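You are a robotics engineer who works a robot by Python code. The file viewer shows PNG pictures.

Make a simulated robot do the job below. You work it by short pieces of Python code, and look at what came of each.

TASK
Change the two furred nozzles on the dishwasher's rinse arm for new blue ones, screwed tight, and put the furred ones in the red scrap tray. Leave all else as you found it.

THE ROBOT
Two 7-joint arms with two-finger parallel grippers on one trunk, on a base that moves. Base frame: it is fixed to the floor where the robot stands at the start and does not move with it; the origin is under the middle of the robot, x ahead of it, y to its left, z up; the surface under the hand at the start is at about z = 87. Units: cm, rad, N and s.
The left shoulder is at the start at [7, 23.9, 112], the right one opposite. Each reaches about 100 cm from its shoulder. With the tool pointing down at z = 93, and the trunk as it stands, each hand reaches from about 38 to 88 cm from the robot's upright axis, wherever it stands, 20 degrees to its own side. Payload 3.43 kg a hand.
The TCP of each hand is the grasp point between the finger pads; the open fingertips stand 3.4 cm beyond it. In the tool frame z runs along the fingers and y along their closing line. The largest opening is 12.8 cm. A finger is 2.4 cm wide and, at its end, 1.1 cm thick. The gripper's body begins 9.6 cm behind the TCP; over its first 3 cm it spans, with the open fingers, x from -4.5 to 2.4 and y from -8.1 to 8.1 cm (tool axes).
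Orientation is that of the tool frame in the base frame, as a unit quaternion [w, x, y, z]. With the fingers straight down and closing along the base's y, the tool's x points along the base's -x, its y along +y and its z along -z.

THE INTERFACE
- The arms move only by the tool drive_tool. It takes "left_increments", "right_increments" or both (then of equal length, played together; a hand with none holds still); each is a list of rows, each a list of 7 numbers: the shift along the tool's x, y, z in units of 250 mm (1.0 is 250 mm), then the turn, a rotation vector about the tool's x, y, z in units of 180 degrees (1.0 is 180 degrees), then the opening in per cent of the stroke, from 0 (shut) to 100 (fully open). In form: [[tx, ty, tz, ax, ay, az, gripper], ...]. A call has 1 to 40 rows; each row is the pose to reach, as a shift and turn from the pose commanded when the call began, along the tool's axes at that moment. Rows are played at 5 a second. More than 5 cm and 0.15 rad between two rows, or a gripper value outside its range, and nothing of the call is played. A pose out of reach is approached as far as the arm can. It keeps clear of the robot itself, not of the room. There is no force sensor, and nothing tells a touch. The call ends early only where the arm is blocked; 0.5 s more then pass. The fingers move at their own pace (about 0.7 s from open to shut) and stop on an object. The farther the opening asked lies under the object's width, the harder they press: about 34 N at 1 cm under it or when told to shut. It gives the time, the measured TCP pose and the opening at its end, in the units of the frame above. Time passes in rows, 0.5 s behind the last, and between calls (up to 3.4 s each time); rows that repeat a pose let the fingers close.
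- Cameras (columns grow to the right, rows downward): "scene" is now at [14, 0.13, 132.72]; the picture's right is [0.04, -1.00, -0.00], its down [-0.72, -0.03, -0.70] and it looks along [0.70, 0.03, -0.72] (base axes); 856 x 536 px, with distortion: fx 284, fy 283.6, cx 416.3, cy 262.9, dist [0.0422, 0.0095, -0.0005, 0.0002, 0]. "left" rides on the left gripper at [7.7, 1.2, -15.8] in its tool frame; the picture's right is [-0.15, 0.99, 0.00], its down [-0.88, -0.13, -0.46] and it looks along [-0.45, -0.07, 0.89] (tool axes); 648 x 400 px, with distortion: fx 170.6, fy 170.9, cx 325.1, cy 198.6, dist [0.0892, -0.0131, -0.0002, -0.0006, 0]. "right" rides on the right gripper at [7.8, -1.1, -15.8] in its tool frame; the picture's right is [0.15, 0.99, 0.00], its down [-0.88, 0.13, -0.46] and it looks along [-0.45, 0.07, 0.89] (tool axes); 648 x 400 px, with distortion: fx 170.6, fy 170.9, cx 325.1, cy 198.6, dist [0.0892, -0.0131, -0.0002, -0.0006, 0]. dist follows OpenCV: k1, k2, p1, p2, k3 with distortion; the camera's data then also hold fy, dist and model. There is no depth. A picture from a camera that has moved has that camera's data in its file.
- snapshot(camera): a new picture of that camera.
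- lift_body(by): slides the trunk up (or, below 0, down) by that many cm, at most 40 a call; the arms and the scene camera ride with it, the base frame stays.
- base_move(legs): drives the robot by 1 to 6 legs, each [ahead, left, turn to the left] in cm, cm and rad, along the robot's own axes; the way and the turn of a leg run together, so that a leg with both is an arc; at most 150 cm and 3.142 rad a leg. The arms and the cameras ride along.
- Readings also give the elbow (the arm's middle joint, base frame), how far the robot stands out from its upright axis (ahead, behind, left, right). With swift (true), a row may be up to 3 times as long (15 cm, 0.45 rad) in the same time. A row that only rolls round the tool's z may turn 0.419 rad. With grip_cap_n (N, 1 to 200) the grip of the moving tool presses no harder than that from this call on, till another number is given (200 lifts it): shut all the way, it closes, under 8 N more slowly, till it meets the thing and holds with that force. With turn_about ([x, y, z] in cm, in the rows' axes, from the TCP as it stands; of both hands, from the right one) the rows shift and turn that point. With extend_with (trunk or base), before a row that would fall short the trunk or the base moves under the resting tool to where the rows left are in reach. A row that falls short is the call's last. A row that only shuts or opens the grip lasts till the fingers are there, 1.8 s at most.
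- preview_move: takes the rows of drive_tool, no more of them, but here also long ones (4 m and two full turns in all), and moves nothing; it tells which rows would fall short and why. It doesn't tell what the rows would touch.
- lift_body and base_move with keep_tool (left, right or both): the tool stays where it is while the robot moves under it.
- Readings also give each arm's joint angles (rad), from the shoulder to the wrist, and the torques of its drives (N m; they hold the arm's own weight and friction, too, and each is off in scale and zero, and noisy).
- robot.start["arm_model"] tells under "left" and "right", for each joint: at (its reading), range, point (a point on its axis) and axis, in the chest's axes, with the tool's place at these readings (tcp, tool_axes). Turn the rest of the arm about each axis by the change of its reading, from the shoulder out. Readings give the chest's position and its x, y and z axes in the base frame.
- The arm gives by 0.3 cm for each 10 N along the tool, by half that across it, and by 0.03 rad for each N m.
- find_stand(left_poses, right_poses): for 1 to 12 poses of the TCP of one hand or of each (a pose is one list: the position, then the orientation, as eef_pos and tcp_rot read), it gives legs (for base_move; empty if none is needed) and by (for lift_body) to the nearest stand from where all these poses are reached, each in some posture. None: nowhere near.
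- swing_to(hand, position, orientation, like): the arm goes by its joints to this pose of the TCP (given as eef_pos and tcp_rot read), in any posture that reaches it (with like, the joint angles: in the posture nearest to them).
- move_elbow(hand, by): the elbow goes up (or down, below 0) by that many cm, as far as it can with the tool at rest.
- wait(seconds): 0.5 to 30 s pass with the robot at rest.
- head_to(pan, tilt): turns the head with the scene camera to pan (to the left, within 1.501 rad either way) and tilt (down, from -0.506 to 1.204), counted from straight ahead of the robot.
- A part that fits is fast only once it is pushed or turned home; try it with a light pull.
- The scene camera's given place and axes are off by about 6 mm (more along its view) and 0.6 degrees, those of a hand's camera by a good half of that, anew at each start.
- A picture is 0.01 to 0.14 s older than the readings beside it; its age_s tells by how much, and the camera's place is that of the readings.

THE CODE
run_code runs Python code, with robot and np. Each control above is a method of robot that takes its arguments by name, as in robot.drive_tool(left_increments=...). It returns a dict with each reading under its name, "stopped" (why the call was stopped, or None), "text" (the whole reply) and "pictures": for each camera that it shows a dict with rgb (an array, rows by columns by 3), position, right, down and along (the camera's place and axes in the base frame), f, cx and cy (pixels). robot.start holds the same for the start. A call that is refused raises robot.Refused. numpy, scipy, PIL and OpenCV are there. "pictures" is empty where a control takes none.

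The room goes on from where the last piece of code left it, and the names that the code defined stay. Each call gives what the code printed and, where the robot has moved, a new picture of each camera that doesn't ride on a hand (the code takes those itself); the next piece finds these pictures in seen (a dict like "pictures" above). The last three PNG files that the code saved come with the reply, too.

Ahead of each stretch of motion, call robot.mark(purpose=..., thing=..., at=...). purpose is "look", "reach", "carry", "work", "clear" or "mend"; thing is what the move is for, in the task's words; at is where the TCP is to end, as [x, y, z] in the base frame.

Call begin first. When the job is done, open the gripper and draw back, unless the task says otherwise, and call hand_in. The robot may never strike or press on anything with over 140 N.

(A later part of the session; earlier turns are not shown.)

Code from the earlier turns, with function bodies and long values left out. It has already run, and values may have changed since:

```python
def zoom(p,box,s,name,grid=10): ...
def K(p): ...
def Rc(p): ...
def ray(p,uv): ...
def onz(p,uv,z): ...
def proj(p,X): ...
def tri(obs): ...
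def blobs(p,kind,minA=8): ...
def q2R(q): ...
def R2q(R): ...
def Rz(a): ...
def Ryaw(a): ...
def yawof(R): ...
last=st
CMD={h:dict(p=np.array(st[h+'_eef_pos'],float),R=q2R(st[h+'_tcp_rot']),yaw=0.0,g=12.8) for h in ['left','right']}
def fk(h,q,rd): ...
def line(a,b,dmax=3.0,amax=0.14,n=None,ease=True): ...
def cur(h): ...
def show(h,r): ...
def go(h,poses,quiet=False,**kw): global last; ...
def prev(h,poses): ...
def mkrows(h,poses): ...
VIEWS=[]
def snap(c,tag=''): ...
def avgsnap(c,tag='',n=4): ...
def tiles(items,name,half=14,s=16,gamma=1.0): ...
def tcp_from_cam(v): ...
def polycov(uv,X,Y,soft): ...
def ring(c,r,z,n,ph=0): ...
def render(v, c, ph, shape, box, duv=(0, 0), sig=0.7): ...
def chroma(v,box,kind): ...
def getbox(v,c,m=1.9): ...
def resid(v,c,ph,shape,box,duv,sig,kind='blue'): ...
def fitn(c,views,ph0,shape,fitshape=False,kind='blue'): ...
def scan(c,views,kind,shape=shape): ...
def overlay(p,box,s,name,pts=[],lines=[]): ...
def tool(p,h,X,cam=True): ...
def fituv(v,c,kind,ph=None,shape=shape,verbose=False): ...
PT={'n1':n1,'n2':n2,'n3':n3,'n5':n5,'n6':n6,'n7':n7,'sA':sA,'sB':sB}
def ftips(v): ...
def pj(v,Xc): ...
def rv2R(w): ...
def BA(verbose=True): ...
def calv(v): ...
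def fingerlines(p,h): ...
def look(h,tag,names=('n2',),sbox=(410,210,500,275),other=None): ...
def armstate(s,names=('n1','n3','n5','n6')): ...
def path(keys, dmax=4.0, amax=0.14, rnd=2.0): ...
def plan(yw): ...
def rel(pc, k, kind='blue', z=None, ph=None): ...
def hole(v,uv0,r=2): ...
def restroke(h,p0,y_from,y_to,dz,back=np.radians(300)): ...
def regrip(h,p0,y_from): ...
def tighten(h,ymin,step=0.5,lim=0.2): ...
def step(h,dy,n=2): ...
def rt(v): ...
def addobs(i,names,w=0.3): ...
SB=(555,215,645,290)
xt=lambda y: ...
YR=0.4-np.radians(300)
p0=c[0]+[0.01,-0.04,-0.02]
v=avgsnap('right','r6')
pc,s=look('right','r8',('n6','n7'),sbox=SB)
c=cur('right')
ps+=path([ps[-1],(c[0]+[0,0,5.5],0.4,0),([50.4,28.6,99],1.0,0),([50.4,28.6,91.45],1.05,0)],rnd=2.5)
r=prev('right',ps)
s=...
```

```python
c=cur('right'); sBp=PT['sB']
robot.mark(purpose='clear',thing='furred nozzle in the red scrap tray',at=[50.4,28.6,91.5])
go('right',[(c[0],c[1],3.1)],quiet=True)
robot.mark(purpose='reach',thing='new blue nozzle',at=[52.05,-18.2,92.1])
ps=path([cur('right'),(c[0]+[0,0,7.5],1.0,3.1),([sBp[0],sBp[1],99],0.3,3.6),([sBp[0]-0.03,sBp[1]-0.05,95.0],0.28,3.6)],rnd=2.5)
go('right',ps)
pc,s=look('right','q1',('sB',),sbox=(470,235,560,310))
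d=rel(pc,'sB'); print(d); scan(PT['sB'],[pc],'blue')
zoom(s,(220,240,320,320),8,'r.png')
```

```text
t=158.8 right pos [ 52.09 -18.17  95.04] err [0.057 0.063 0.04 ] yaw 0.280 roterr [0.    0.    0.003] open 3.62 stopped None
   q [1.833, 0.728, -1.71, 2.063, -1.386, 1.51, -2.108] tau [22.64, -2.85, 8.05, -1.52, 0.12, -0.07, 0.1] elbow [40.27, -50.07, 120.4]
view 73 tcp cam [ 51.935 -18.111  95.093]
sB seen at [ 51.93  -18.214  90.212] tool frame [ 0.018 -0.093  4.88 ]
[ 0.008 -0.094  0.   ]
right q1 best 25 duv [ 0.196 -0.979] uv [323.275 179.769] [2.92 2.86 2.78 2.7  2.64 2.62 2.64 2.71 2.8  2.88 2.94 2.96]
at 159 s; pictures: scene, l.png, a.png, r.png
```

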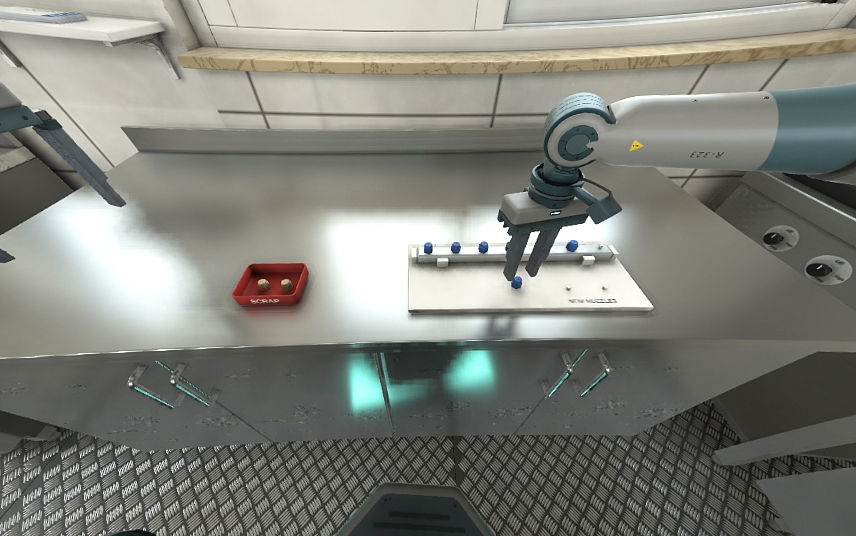

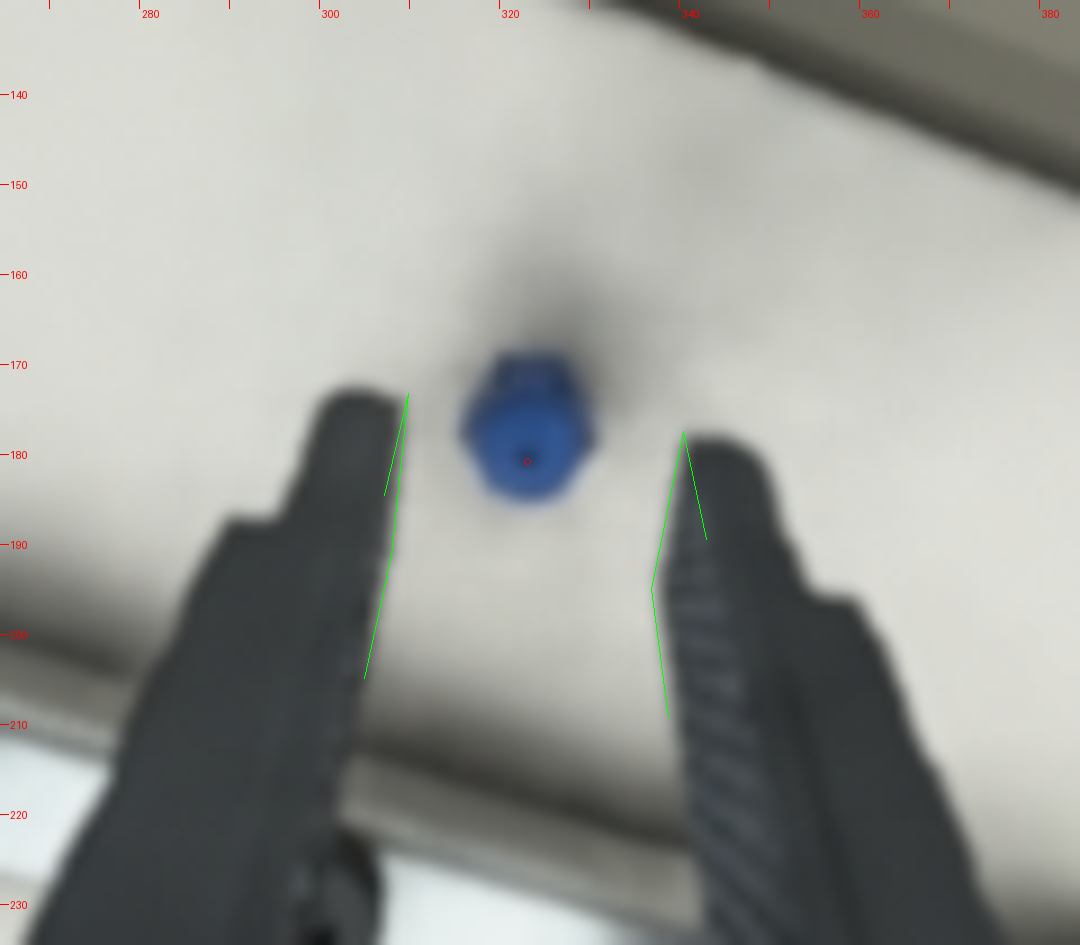

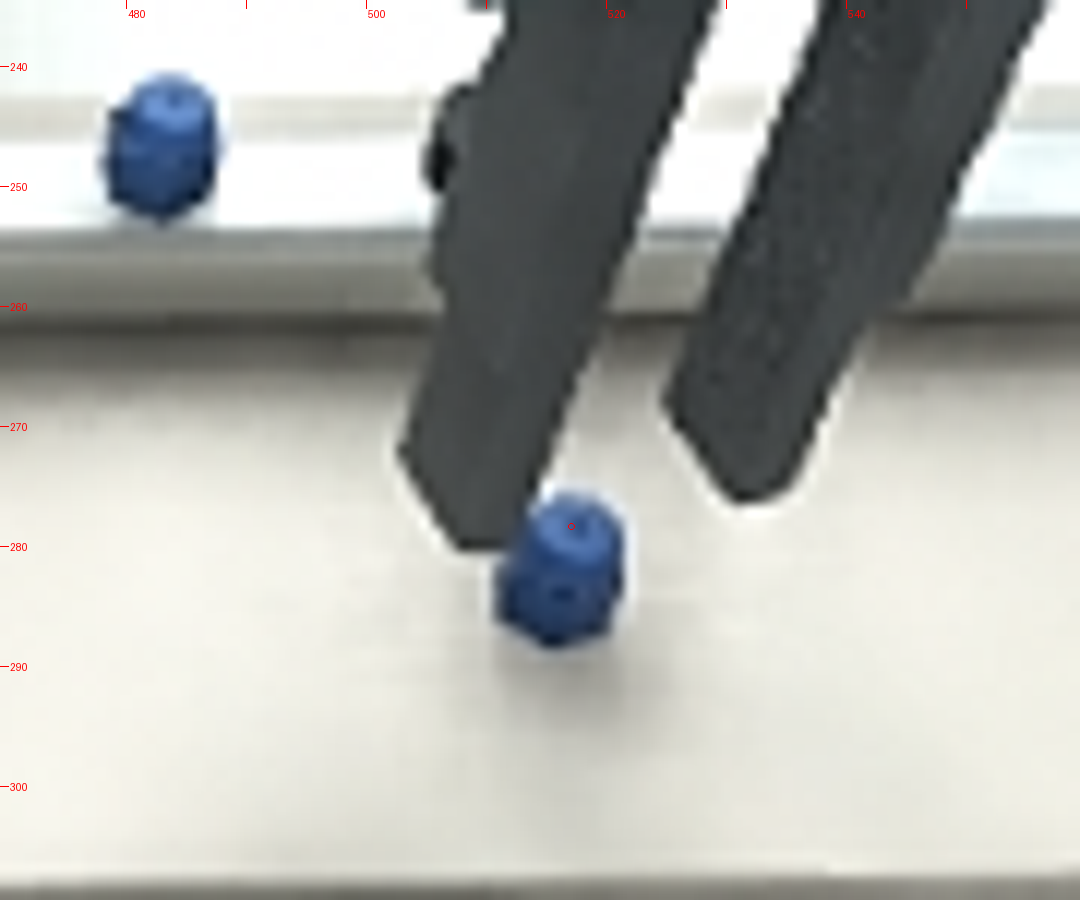

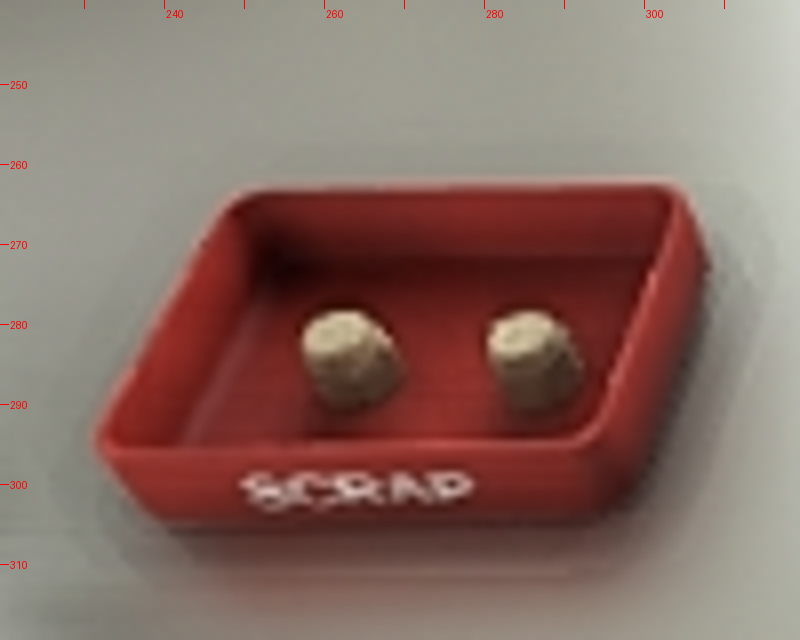

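```python
c=cur('right'); tgt=c[0]+[-0.03,-0.09,0]; tgt[2]=92.0
ps=line(c,(tgt,0.4,3.0),n=4)+[(tgt,0.4,3.0),(tgt,0.4,0)]
go('right',ps)
pc,s=look('right','q2',('sB',),sbox=(470,235,560,310))
d=rel(pc,'sB'); print(d,hole(pc,(324,190)))
```

```text
t=160.6 right pos [ 52.03 -18.28  92.08] err [0.027 0.043 0.08 ] yaw 0.400 roterr [-0.002  0.002  0.001] open 1.73 stopped None
   q [1.789, 0.726, -1.742, 2.073, -1.443, 1.473, -2.217] tau [23.99, -3.76, 7.93, -1.84, 0.32, 0.1, 0.07] elbow [40.67, -50.0, 118.85]
view 75 tcp cam [ 51.987 -18.21   92.109]
sB seen at [ 51.912 -18.191  90.212] tool frame [0.05  0.054 1.896]
[-0.067  0.03   0.   ] [323.752 190.098]
at 161 s; pictures: scene, l.png, a.png
```

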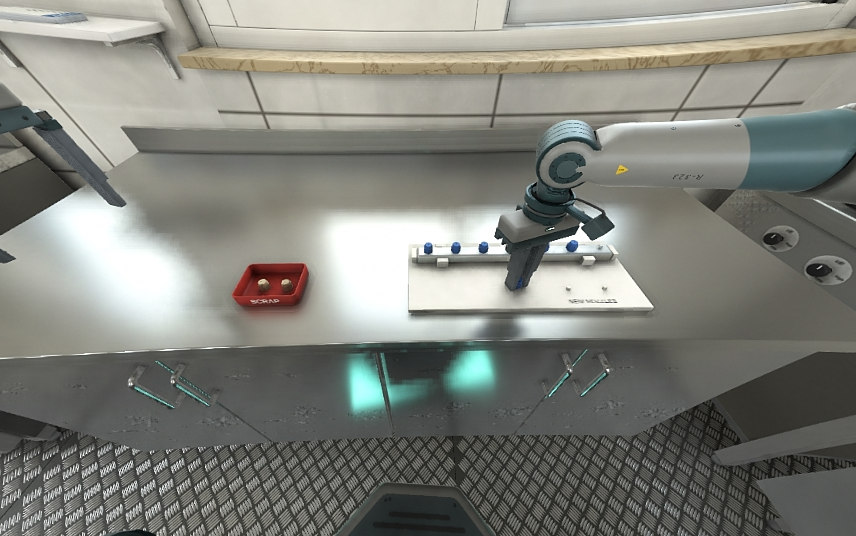

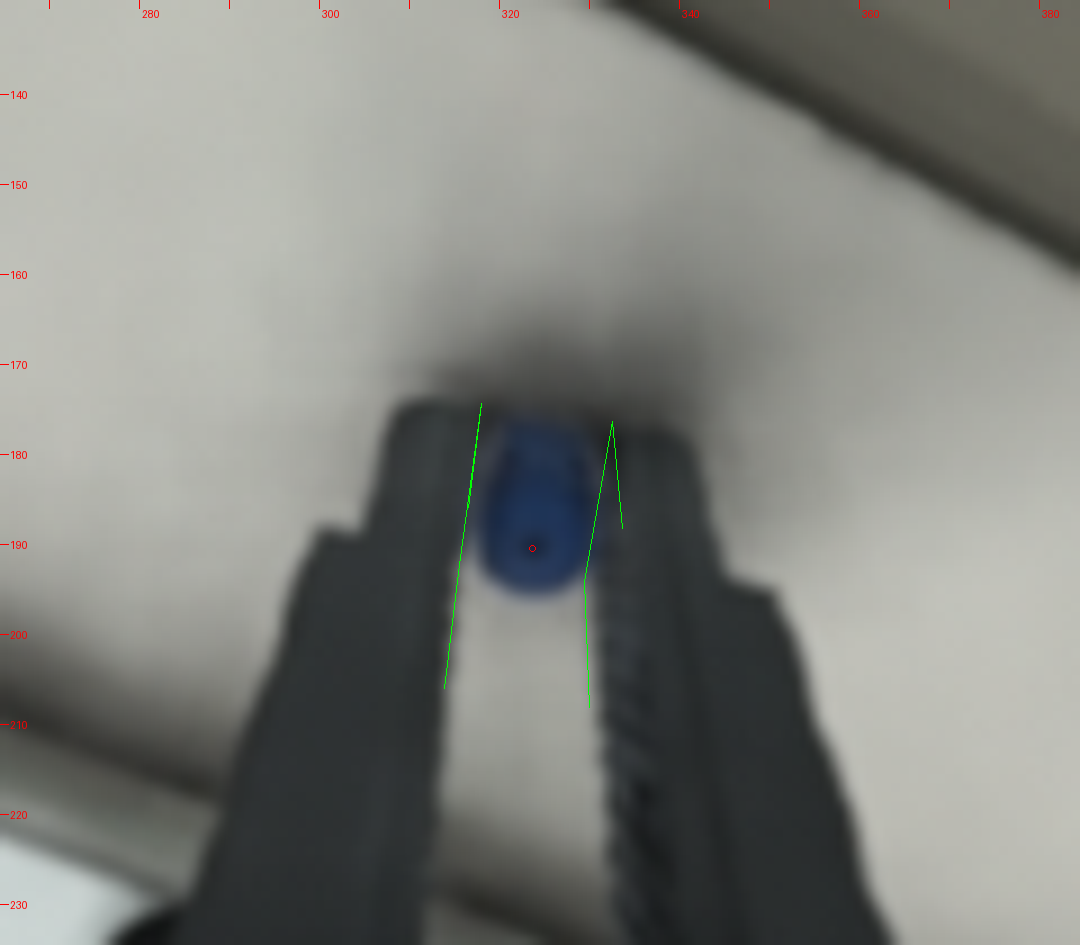

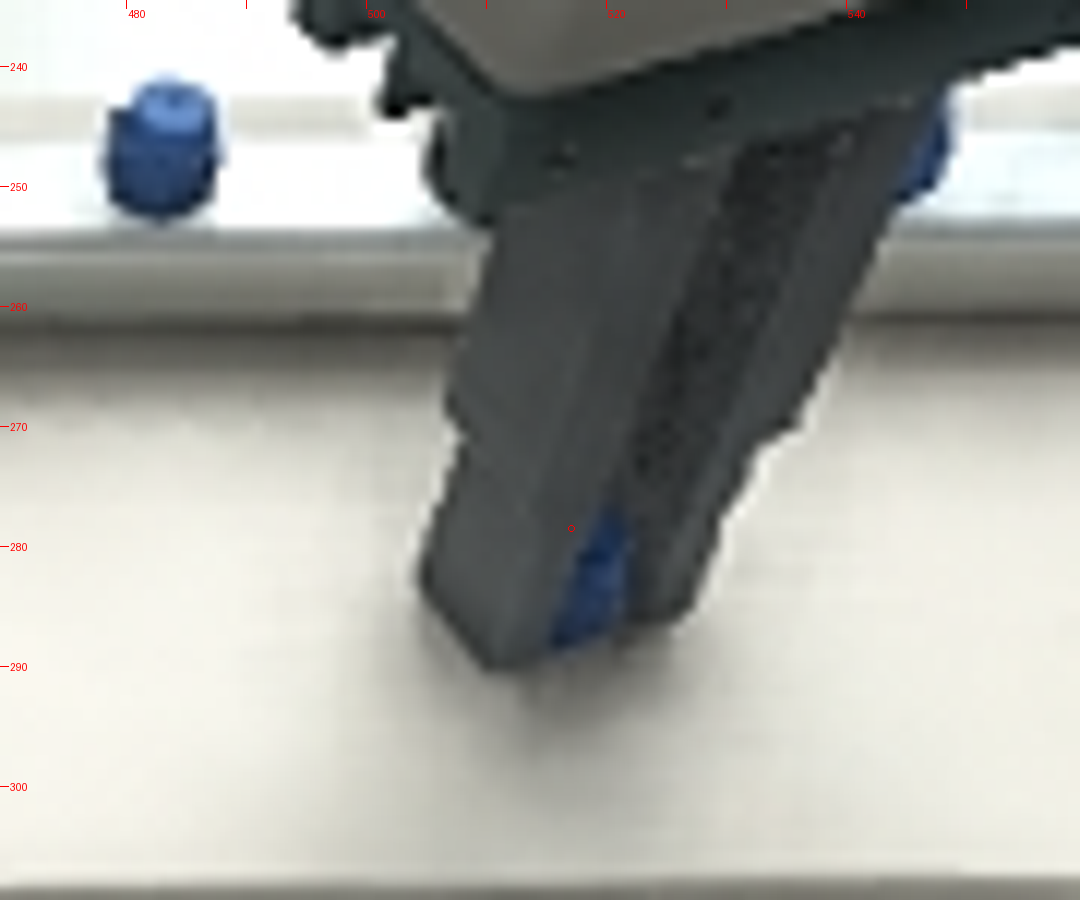

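```python
def locs(i,zn):
    v=calv(VIEWS[i]); t,R=tcp_from_cam(VIEWS[i])
    uv=fituv(v,PT['n6'],'blue',np.radians(33)); a=R.T@(onz(v,uv,PT['n6'][2])-t)
    a2=R.T@(onz(v,hole(v,uv),PT['n6'][2])-t)
    Xn=tool(VIEWS[i],'right',[0,0,zn])[0]; kind='tan' if i<72 else 'blue'
    un=fituv(v,Xn,kind,CMD['right']['yaw']); b=R.T@(onz(v,un,Xn[2])-t)
    print(i,VIEWS[i]['tag'],'n6',a,'hole',a2,'held',b,'n6-held',(a-b)[:2]); return (a-b)[:2]
REF=np.mean([locs(i,1.95) for i in (63,66,67,69)],0); print(REF)
robot.mark(purpose='carry',thing='new blue nozzle to the right stud of the rinse arm',at=[61.5,-37.15,94.7])
c=cur('right')
ps=path([c,(c[0]+[0,0,6.6],0.4,0),([61.55,-37.2,98.6],0.4,0),([61.55,-37.2,95.9],0.4,0)],dmax=3.2,rnd=1.5)
go('right',ps)
pc,s=look('right','q3',('n6','n7'),sbox=SB)
m=locs(len(VIEWS)-2,1.9); print('shift tool',m-REF,'base',Ryaw(0.4)[:2,:2]@(m-REF)); print(armstate(s))
```

```text
63 r4 n6 [-2.026  5.661  1.879] hole [-2.089  5.695  1.879] held [-0.107  0.07   1.95 ] n6-held [-1.92   5.591]
66 r6 n6 [-1.946  5.658  2.06 ] hole [-2.031  5.69   2.06 ] held [0.055 0.049 1.95 ] n6-held [-2.001  5.609]
67 r7 n6 [-2.145  5.719  2.302] hole [-2.208  5.765  2.301] held [-0.037  0.066  1.949] n6-held [-2.109  5.653]
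69 r8 n6 [-2.227  5.631  2.931] hole [-2.279  5.667  2.931] held [0.061 0.056 1.95 ] n6-held [-2.288  5.574]
[-2.079  5.607]
t=164.2 right pos [ 61.22 -37.24  96.07] err [-0.33 -0.04  0.17] yaw 0.400 roterr [-0.002  0.002  0.001] open 1.73 stopped None
   q [1.831, 0.956, -1.733, 1.691, -1.421, 1.604, -2.817] tau [22.43, -5.54, 7.64, -1.1, 0.04, -0.01, 0.1] elbow [33.57, -56.87, 118.45]
view 77 tcp cam [ 61.148 -37.301  96.042]
77 q3 n6 [-2.365  5.596  3.626] hole [-2.458  5.657  3.625] held [0.026 0.076 1.9  ] n6-held [-2.391  5.52 ]
shift tool [-0.311 -0.087] base [0.321 0.041]
{'n1': array([-0.14,  0.52]), 'n3': array([-0.06,  0.62]), 'n5': array([0.64, 0.67]), 'n6': array([0.59, 0.65])}
at 164 s; pictures: scene, l.png, a.png
```

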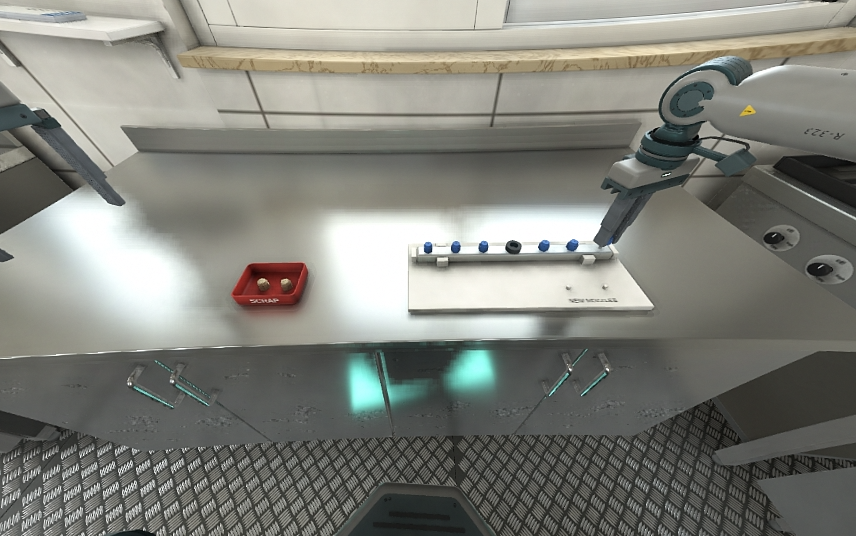

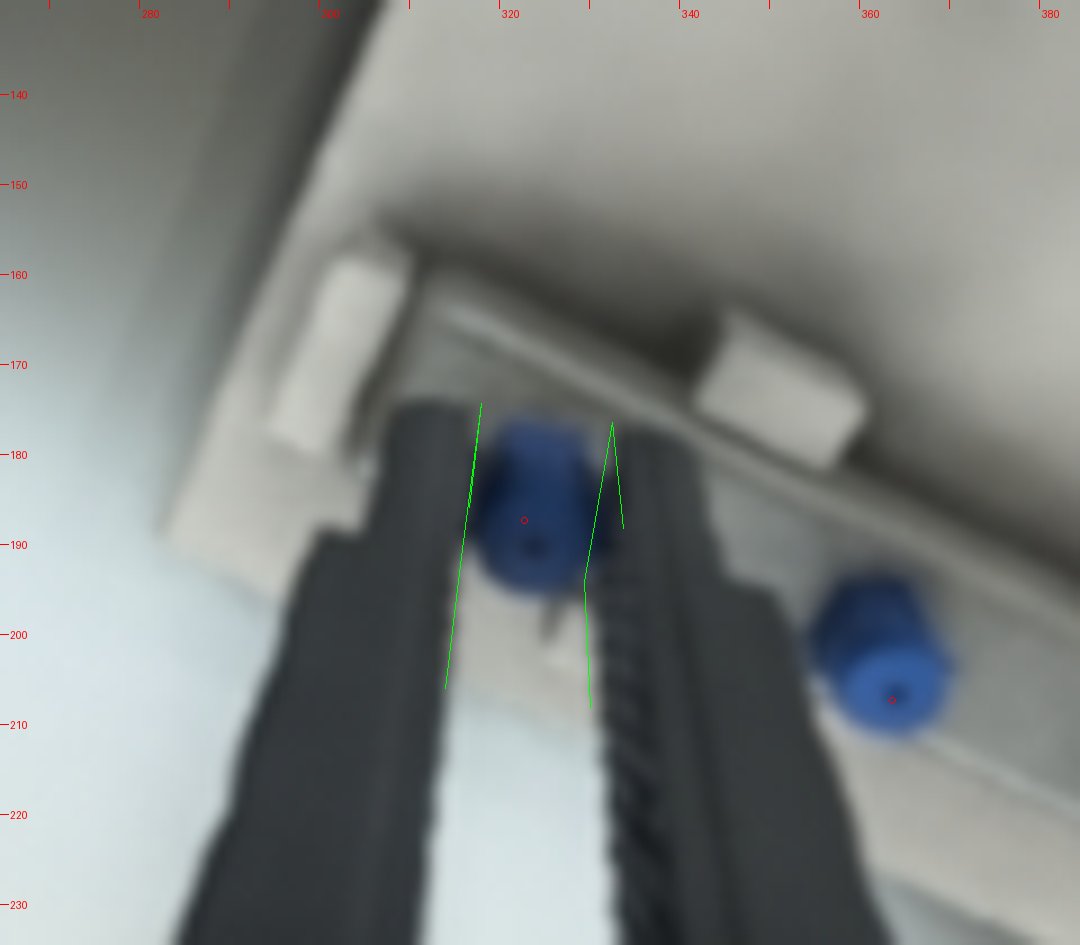

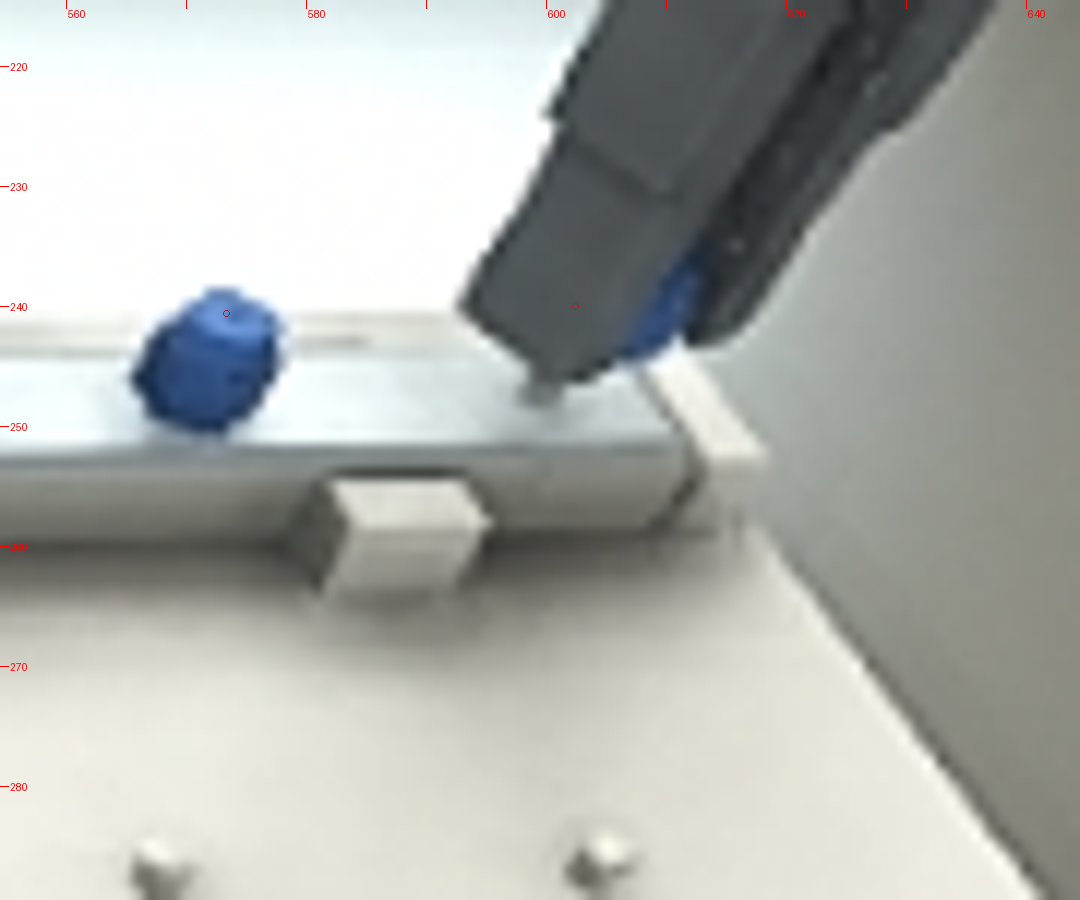

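```python
REF=np.array([-2.0,5.63])
c=cur('right')
go('right',line(c,(c[0]+[0.35,0.04,-0.5],0.4,0),n=2))
pc,s=look('right','q4',('n6','n7'),sbox=SB)
m=locs(len(VIEWS)-2,1.9); sh=Ryaw(0.4)[:2,:2]@(m-REF); print('shift tool',m-REF,'base',sh); print(armstate(s))
```

```text
t=165.1 right pos [ 61.72 -37.07  95.63] err [-0.18  0.09  0.23] yaw 0.400 roterr [-0.005  0.003  0.001] open 1.73 stopped None
   q [1.82, 0.946, -1.735, 1.677, -1.426, 1.595, -2.822] tau [22.96, -5.29, 8.32, -1.17, 0.07, 0.02, 0.15] elbow [33.97, -56.75, 118.22]
view 79 tcp cam [ 61.648 -37.056  95.445]
79 q4 n6 [-1.865  5.671  3.053] hole [-1.897  5.702  3.053] held [0.011 0.065 1.9  ] n6-held [-1.876  5.606]
shift tool [ 0.124 -0.024] base [-0.105 -0.071]
{'n1': array([-0.12,  0.57]), 'n3': array([-0.03,  0.64]), 'n5': array([0.67, 0.66]), 'n6': array([0.66, 0.64])}
at 165 s; pictures: scene, l.png, a.png
```

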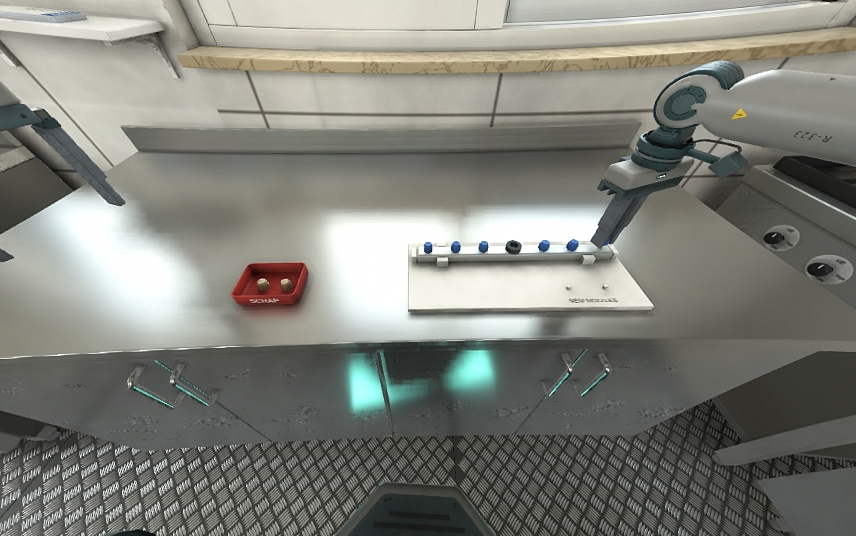

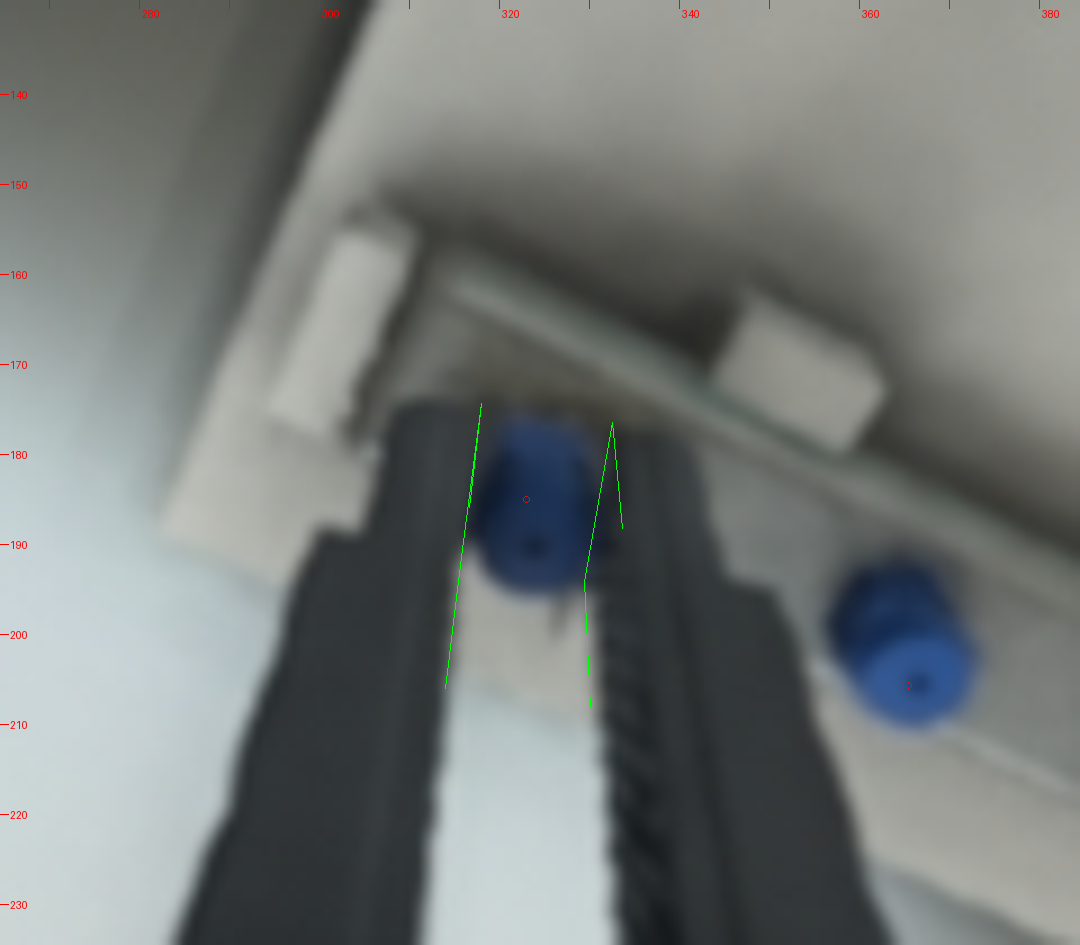

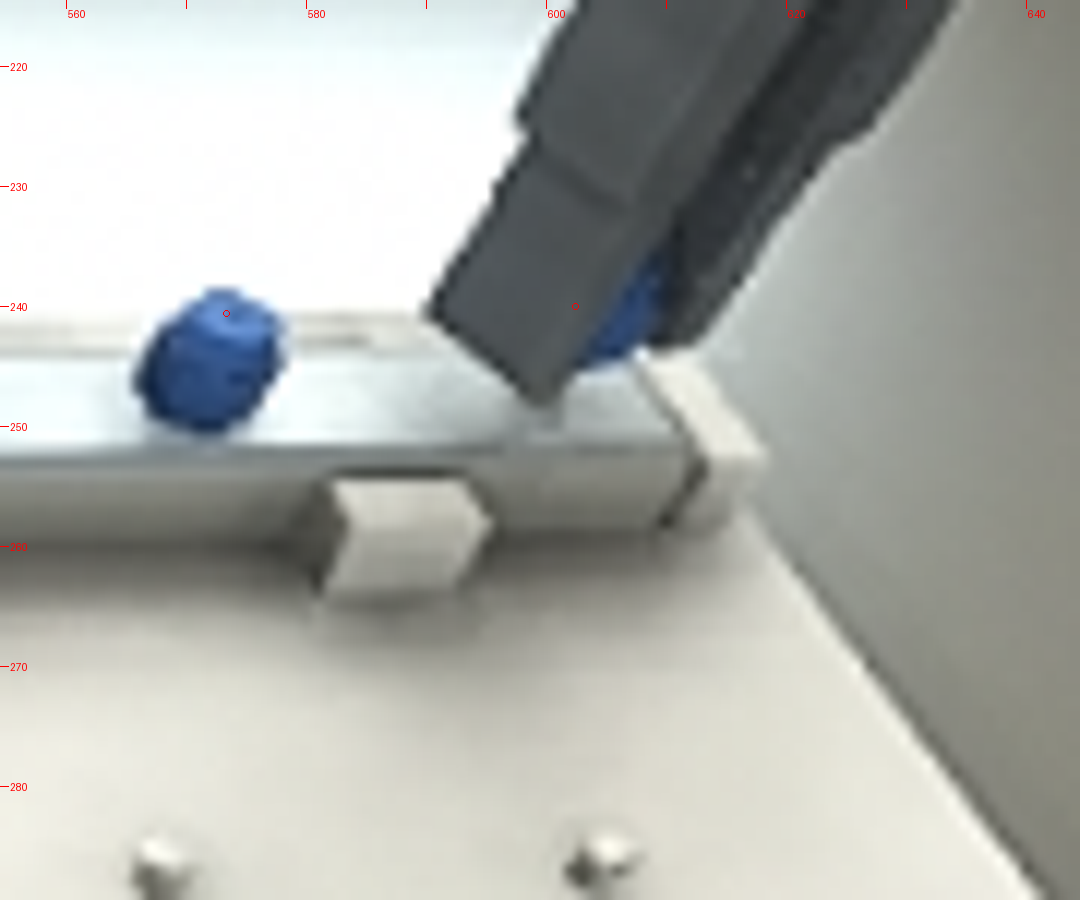

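```python
c=cur('right'); p1=c[0]+[-0.17,-0.06,-0.25]
go('right',[(p1,0.4,0)]+line((p1,0.4,0),([p1[0],p1[1],94.27],0.4,0),n=3))
pc,s=look('right','q5',('n6','n7'),sbox=SB)
m=locs(len(VIEWS)-2,1.9); sh=Ryaw(0.4)[:2,:2]@(m-REF); print('shift tool',m-REF,'base',sh); print(armstate(s),hole(pc,(324,190)))
```

```text
t=166.0 right pos [ 61.53 -37.21  94.72] err [-0.2   0.01  0.45] yaw 0.400 roterr [-0.002  0.002  0.001] open 1.73 stopped None
   q [1.806, 0.951, -1.737, 1.684, -1.438, 1.581, -2.822] tau [20.79, -4.56, 6.88, -1.49, -0.19, 0.03, 0.13] elbow [33.82, -57.13, 117.87]
view 81 tcp cam [ 61.472 -37.016  94.664]
81 q5 n6 [-2.024  5.705  2.274] hole [-2.101  5.763  2.274] held [0.032 0.06  1.9  ] n6-held [-2.056  5.645]
shift tool [-0.056  0.015] base [0.046 0.035]
{'n1': array([0.04, 0.5 ]), 'n3': array([0.15, 0.66]), 'n5': array([0.77, 0.71]), 'n6': array([0.82, 0.63])} [323.959 190.073]
at 166 s; pictures: scene, l.png, a.png
```

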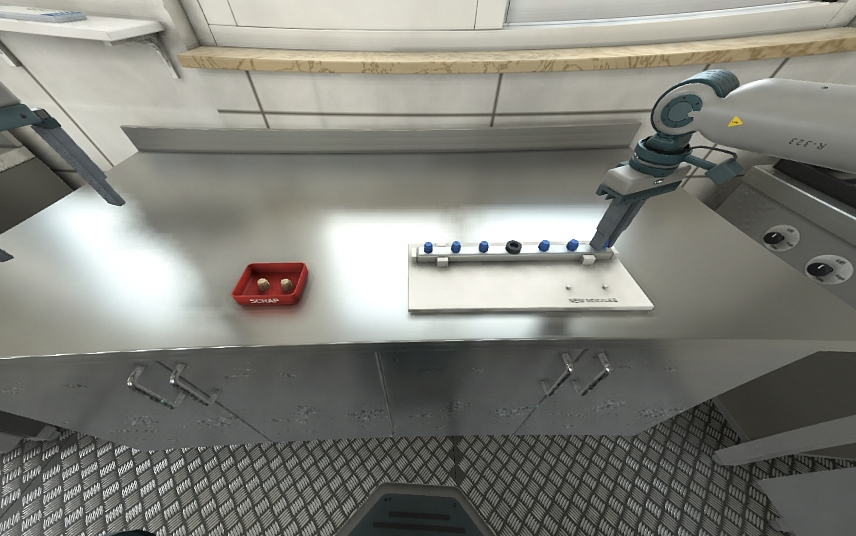

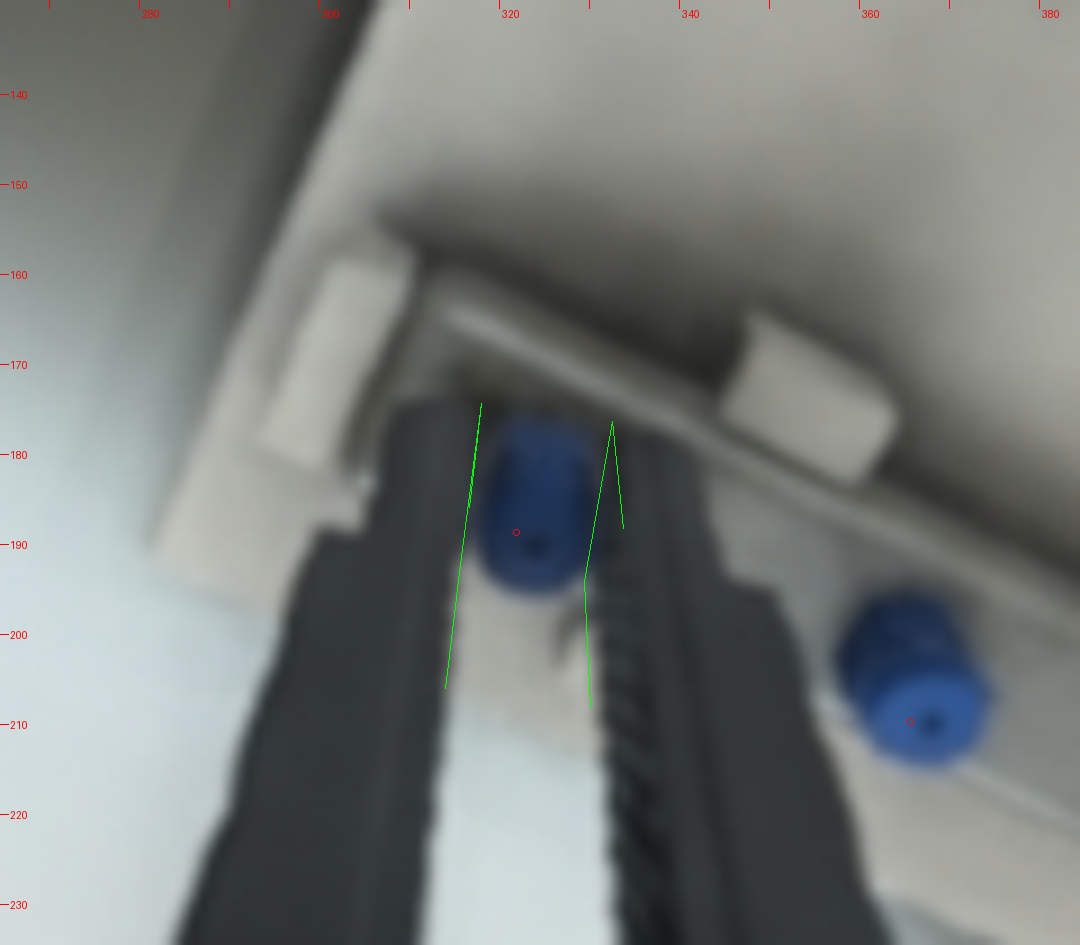

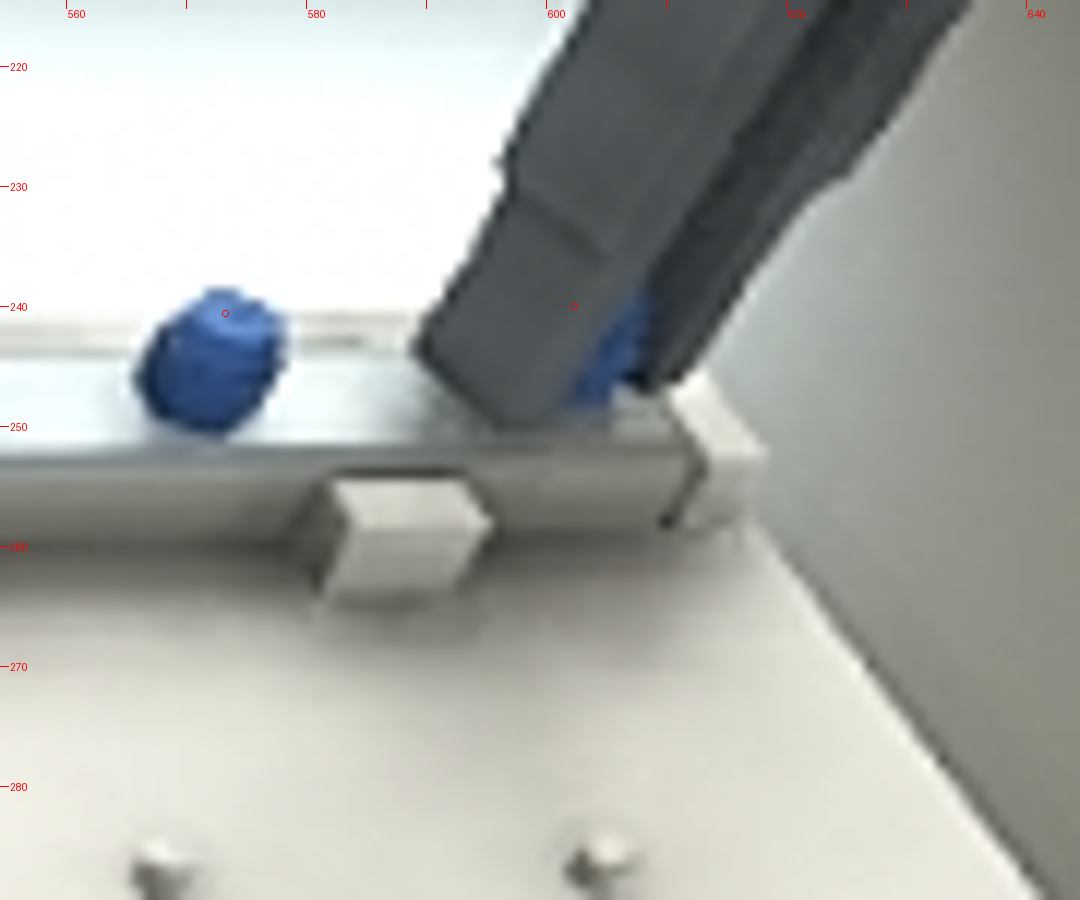

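```python
robot.mark(purpose='work',thing='new blue nozzle on the right stud',at=[61.55,-37.15,94.3])
c=cur('right')
ps=line(c,(c[0]+[-0.03,0,-0.05],0.04,0),n=3); ps+=line(ps[-1],(c[0]+[-0.12,0,-0.13],YR,0),amax=0.25)
go('right',ps)
s=calv(avgsnap('scene','q6')); print(armstate(s))
c=cur('right'); go('right',line(c,(c[0]+[0,0,0.8],YR,0),n=2))
pc,s=look('right','q7',('n6','n7'),sbox=SB); print(armstate(s),hole(pc,(324,190)))
```

```text
t=171.3 right pos [ 61.55 -36.92  94.55] err [-0.06  0.3   0.41] yaw -4.836 roterr [-0.004 -0.001  0.003] open 1.72 stopped None
   q [1.969, 0.92, -1.99, 1.684, -1.351, 1.45, 2.391] tau [18.29, -6.53, 5.65, -1.36, 0.03, -0.14, 0.08] elbow [33.56, -56.35, 121.69]
{'n1': array([-0.29,  0.46]), 'n3': array([-0.23,  0.52]), 'n5': array([0.42, 0.38]), 'n6': array([0.42, 0.42])}
t=172.2 right pos [ 61.7  -37.06  95.  ] err [0.09 0.16 0.06] yaw -4.836 roterr [-0.011  0.001  0.005] open 1.72 stopped None
   q [1.977, 0.918, -1.99, 1.689, -1.351, 1.461, 2.398] tau [25.03, -7.58, 8.96, -2.07, 0.4, -0.18, 0.05] elbow [33.5, -56.44, 121.87]
view 84 tcp cam [ 61.487 -37.13   94.711]
{'n1': array([0.25, 0.36]), 'n3': array([ 0.43, -0.1 ]), 'n5': array([ 1.38, -0.32]), 'n6': array([ 1.49, -0.5 ])} [322.681 189.652]
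at 172 s; pictures: scene, l.png, a.png
```

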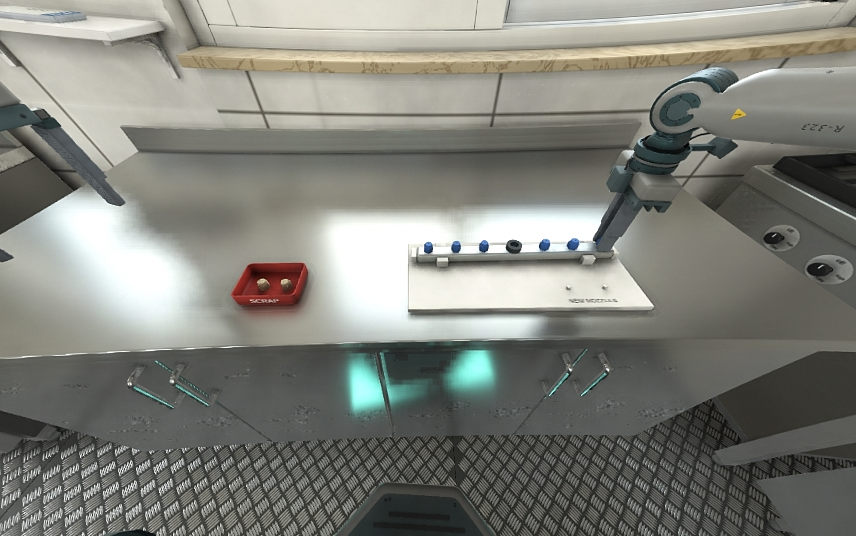

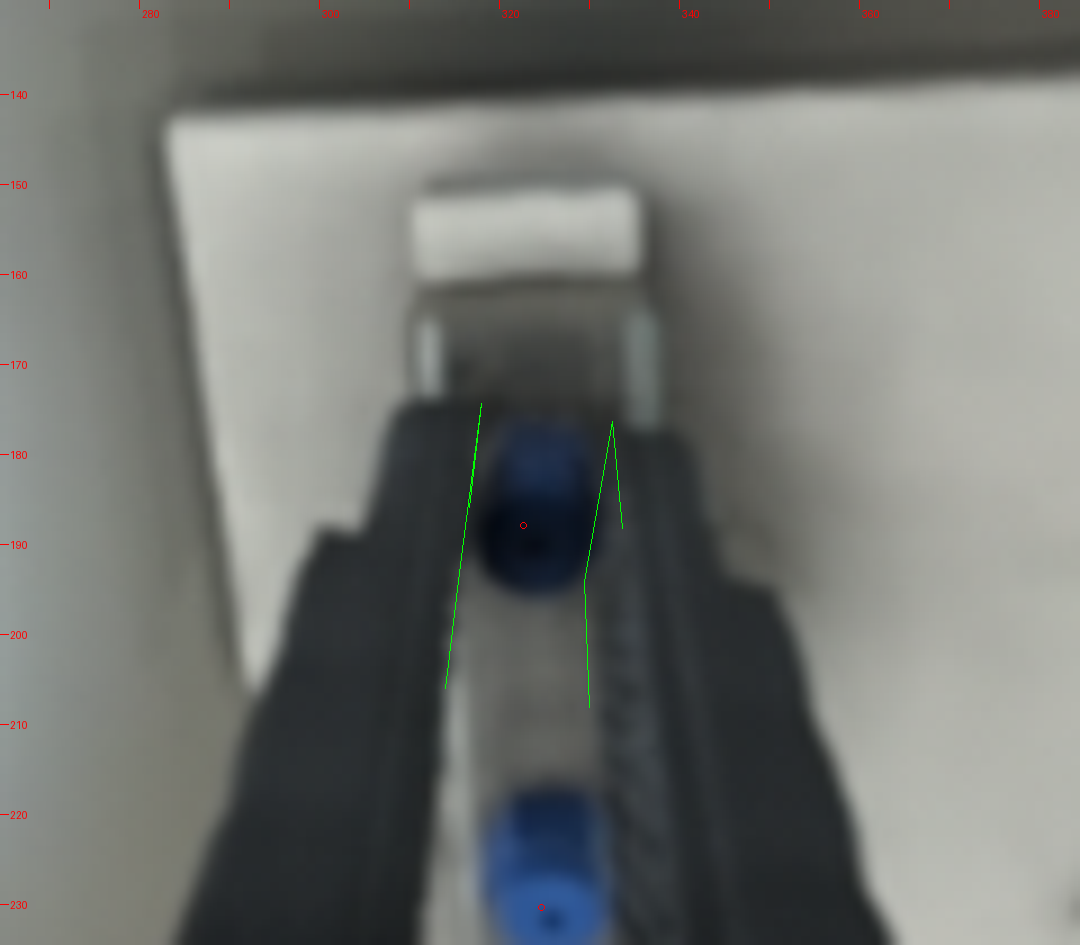

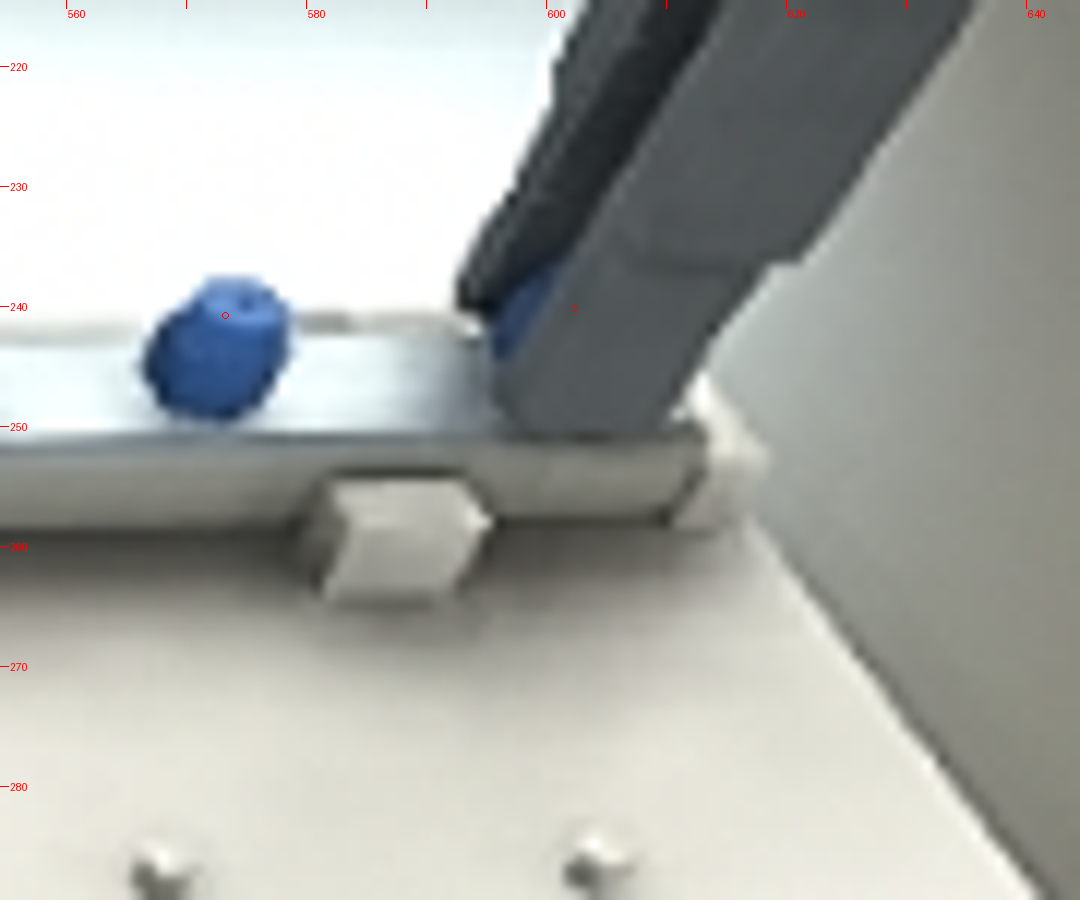

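```python
c=cur('right'); p0=np.array([61.6,-37.22,94.27])
go('right',line(c,(p0,c[1],0),n=2),quiet=True)
for k in range(2):
    regrip('right',p0,0.4); assert 1.6<last['right_opening']<1.9
    v=avgsnap('right','q8'); print(hole(v,(324,190)))
    go('right',line(cur('right'),(p0+[0,0,-0.1],YR,0),amax=0.27)); assert 1.6<last['right_opening']<1.8
    p0=p0+[0,0,-0.07]
pc,s=look('right','q9',('n6','n7'),sbox=SB); print(armstate(s))
```

```text
t=177.3 right pos [ 61.5  -37.03  94.39] err [-0.1   0.19  0.12] yaw 0.400 roterr [-0.007 -0.006  0.003] open 1.73 stopped None
   q [1.805, 0.953, -1.745, 1.695, -1.445, 1.567, -2.815] tau [23.17, -5.07, 8.1, -1.22, 0.41, 0.11, 0.08] elbow [33.69, -57.24, 117.4]
[323.778 190.72 ]
t=182.0 right pos [ 61.64 -36.88  94.18] err [0.04 0.34 0.01] yaw -4.836 roterr [-0.    -0.003 -0.001] open 1.72 stopped None
   q [1.95, 0.929, -1.972, 1.689, -1.361, 1.45, 2.396] tau [22.9, -6.15, 8.06, -2.18, -0.13, 0.13, 0.21] elbow [33.63, -56.42, 121.4]
t=186.3 right pos [ 61.52 -37.16  94.35] err [-0.08  0.06  0.15] yaw 0.400 roterr [ 0.    -0.002 -0.003] open 1.72 stopped None
   q [1.78, 0.958, -1.719, 1.695, -1.454, 1.574, -2.812] tau [23.98, -5.22, 8.01, -1.12, 0.32, -0.18, 0.19] elbow [33.7, -57.3, 117.54]
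[323.781 191.97 ]
t=191.0 right pos [ 61.62 -37.16  94.17] err [0.02 0.06 0.07] yaw -4.836 roterr [ 0.001 -0.001 -0.001] open 1.72 stopped None
   q [1.963, 0.925, -1.991, 1.689, -1.351, 1.443, 2.396] tau [24.29, -8.8, 9.09, -1.49, 0.61, -0.39, 0.11] elbow [33.49, -56.16, 121.6]
view 88 tcp cam [ 61.472 -37.241  94.141]
{'n1': array([-0.34,  0.3 ]), 'n3': array([-0.26,  0.52]), 'n5': array([0.38, 0.52]), 'n6': array([0.34, 0.65])}
at 191 s; pictures: scene, l.png, a.png
```

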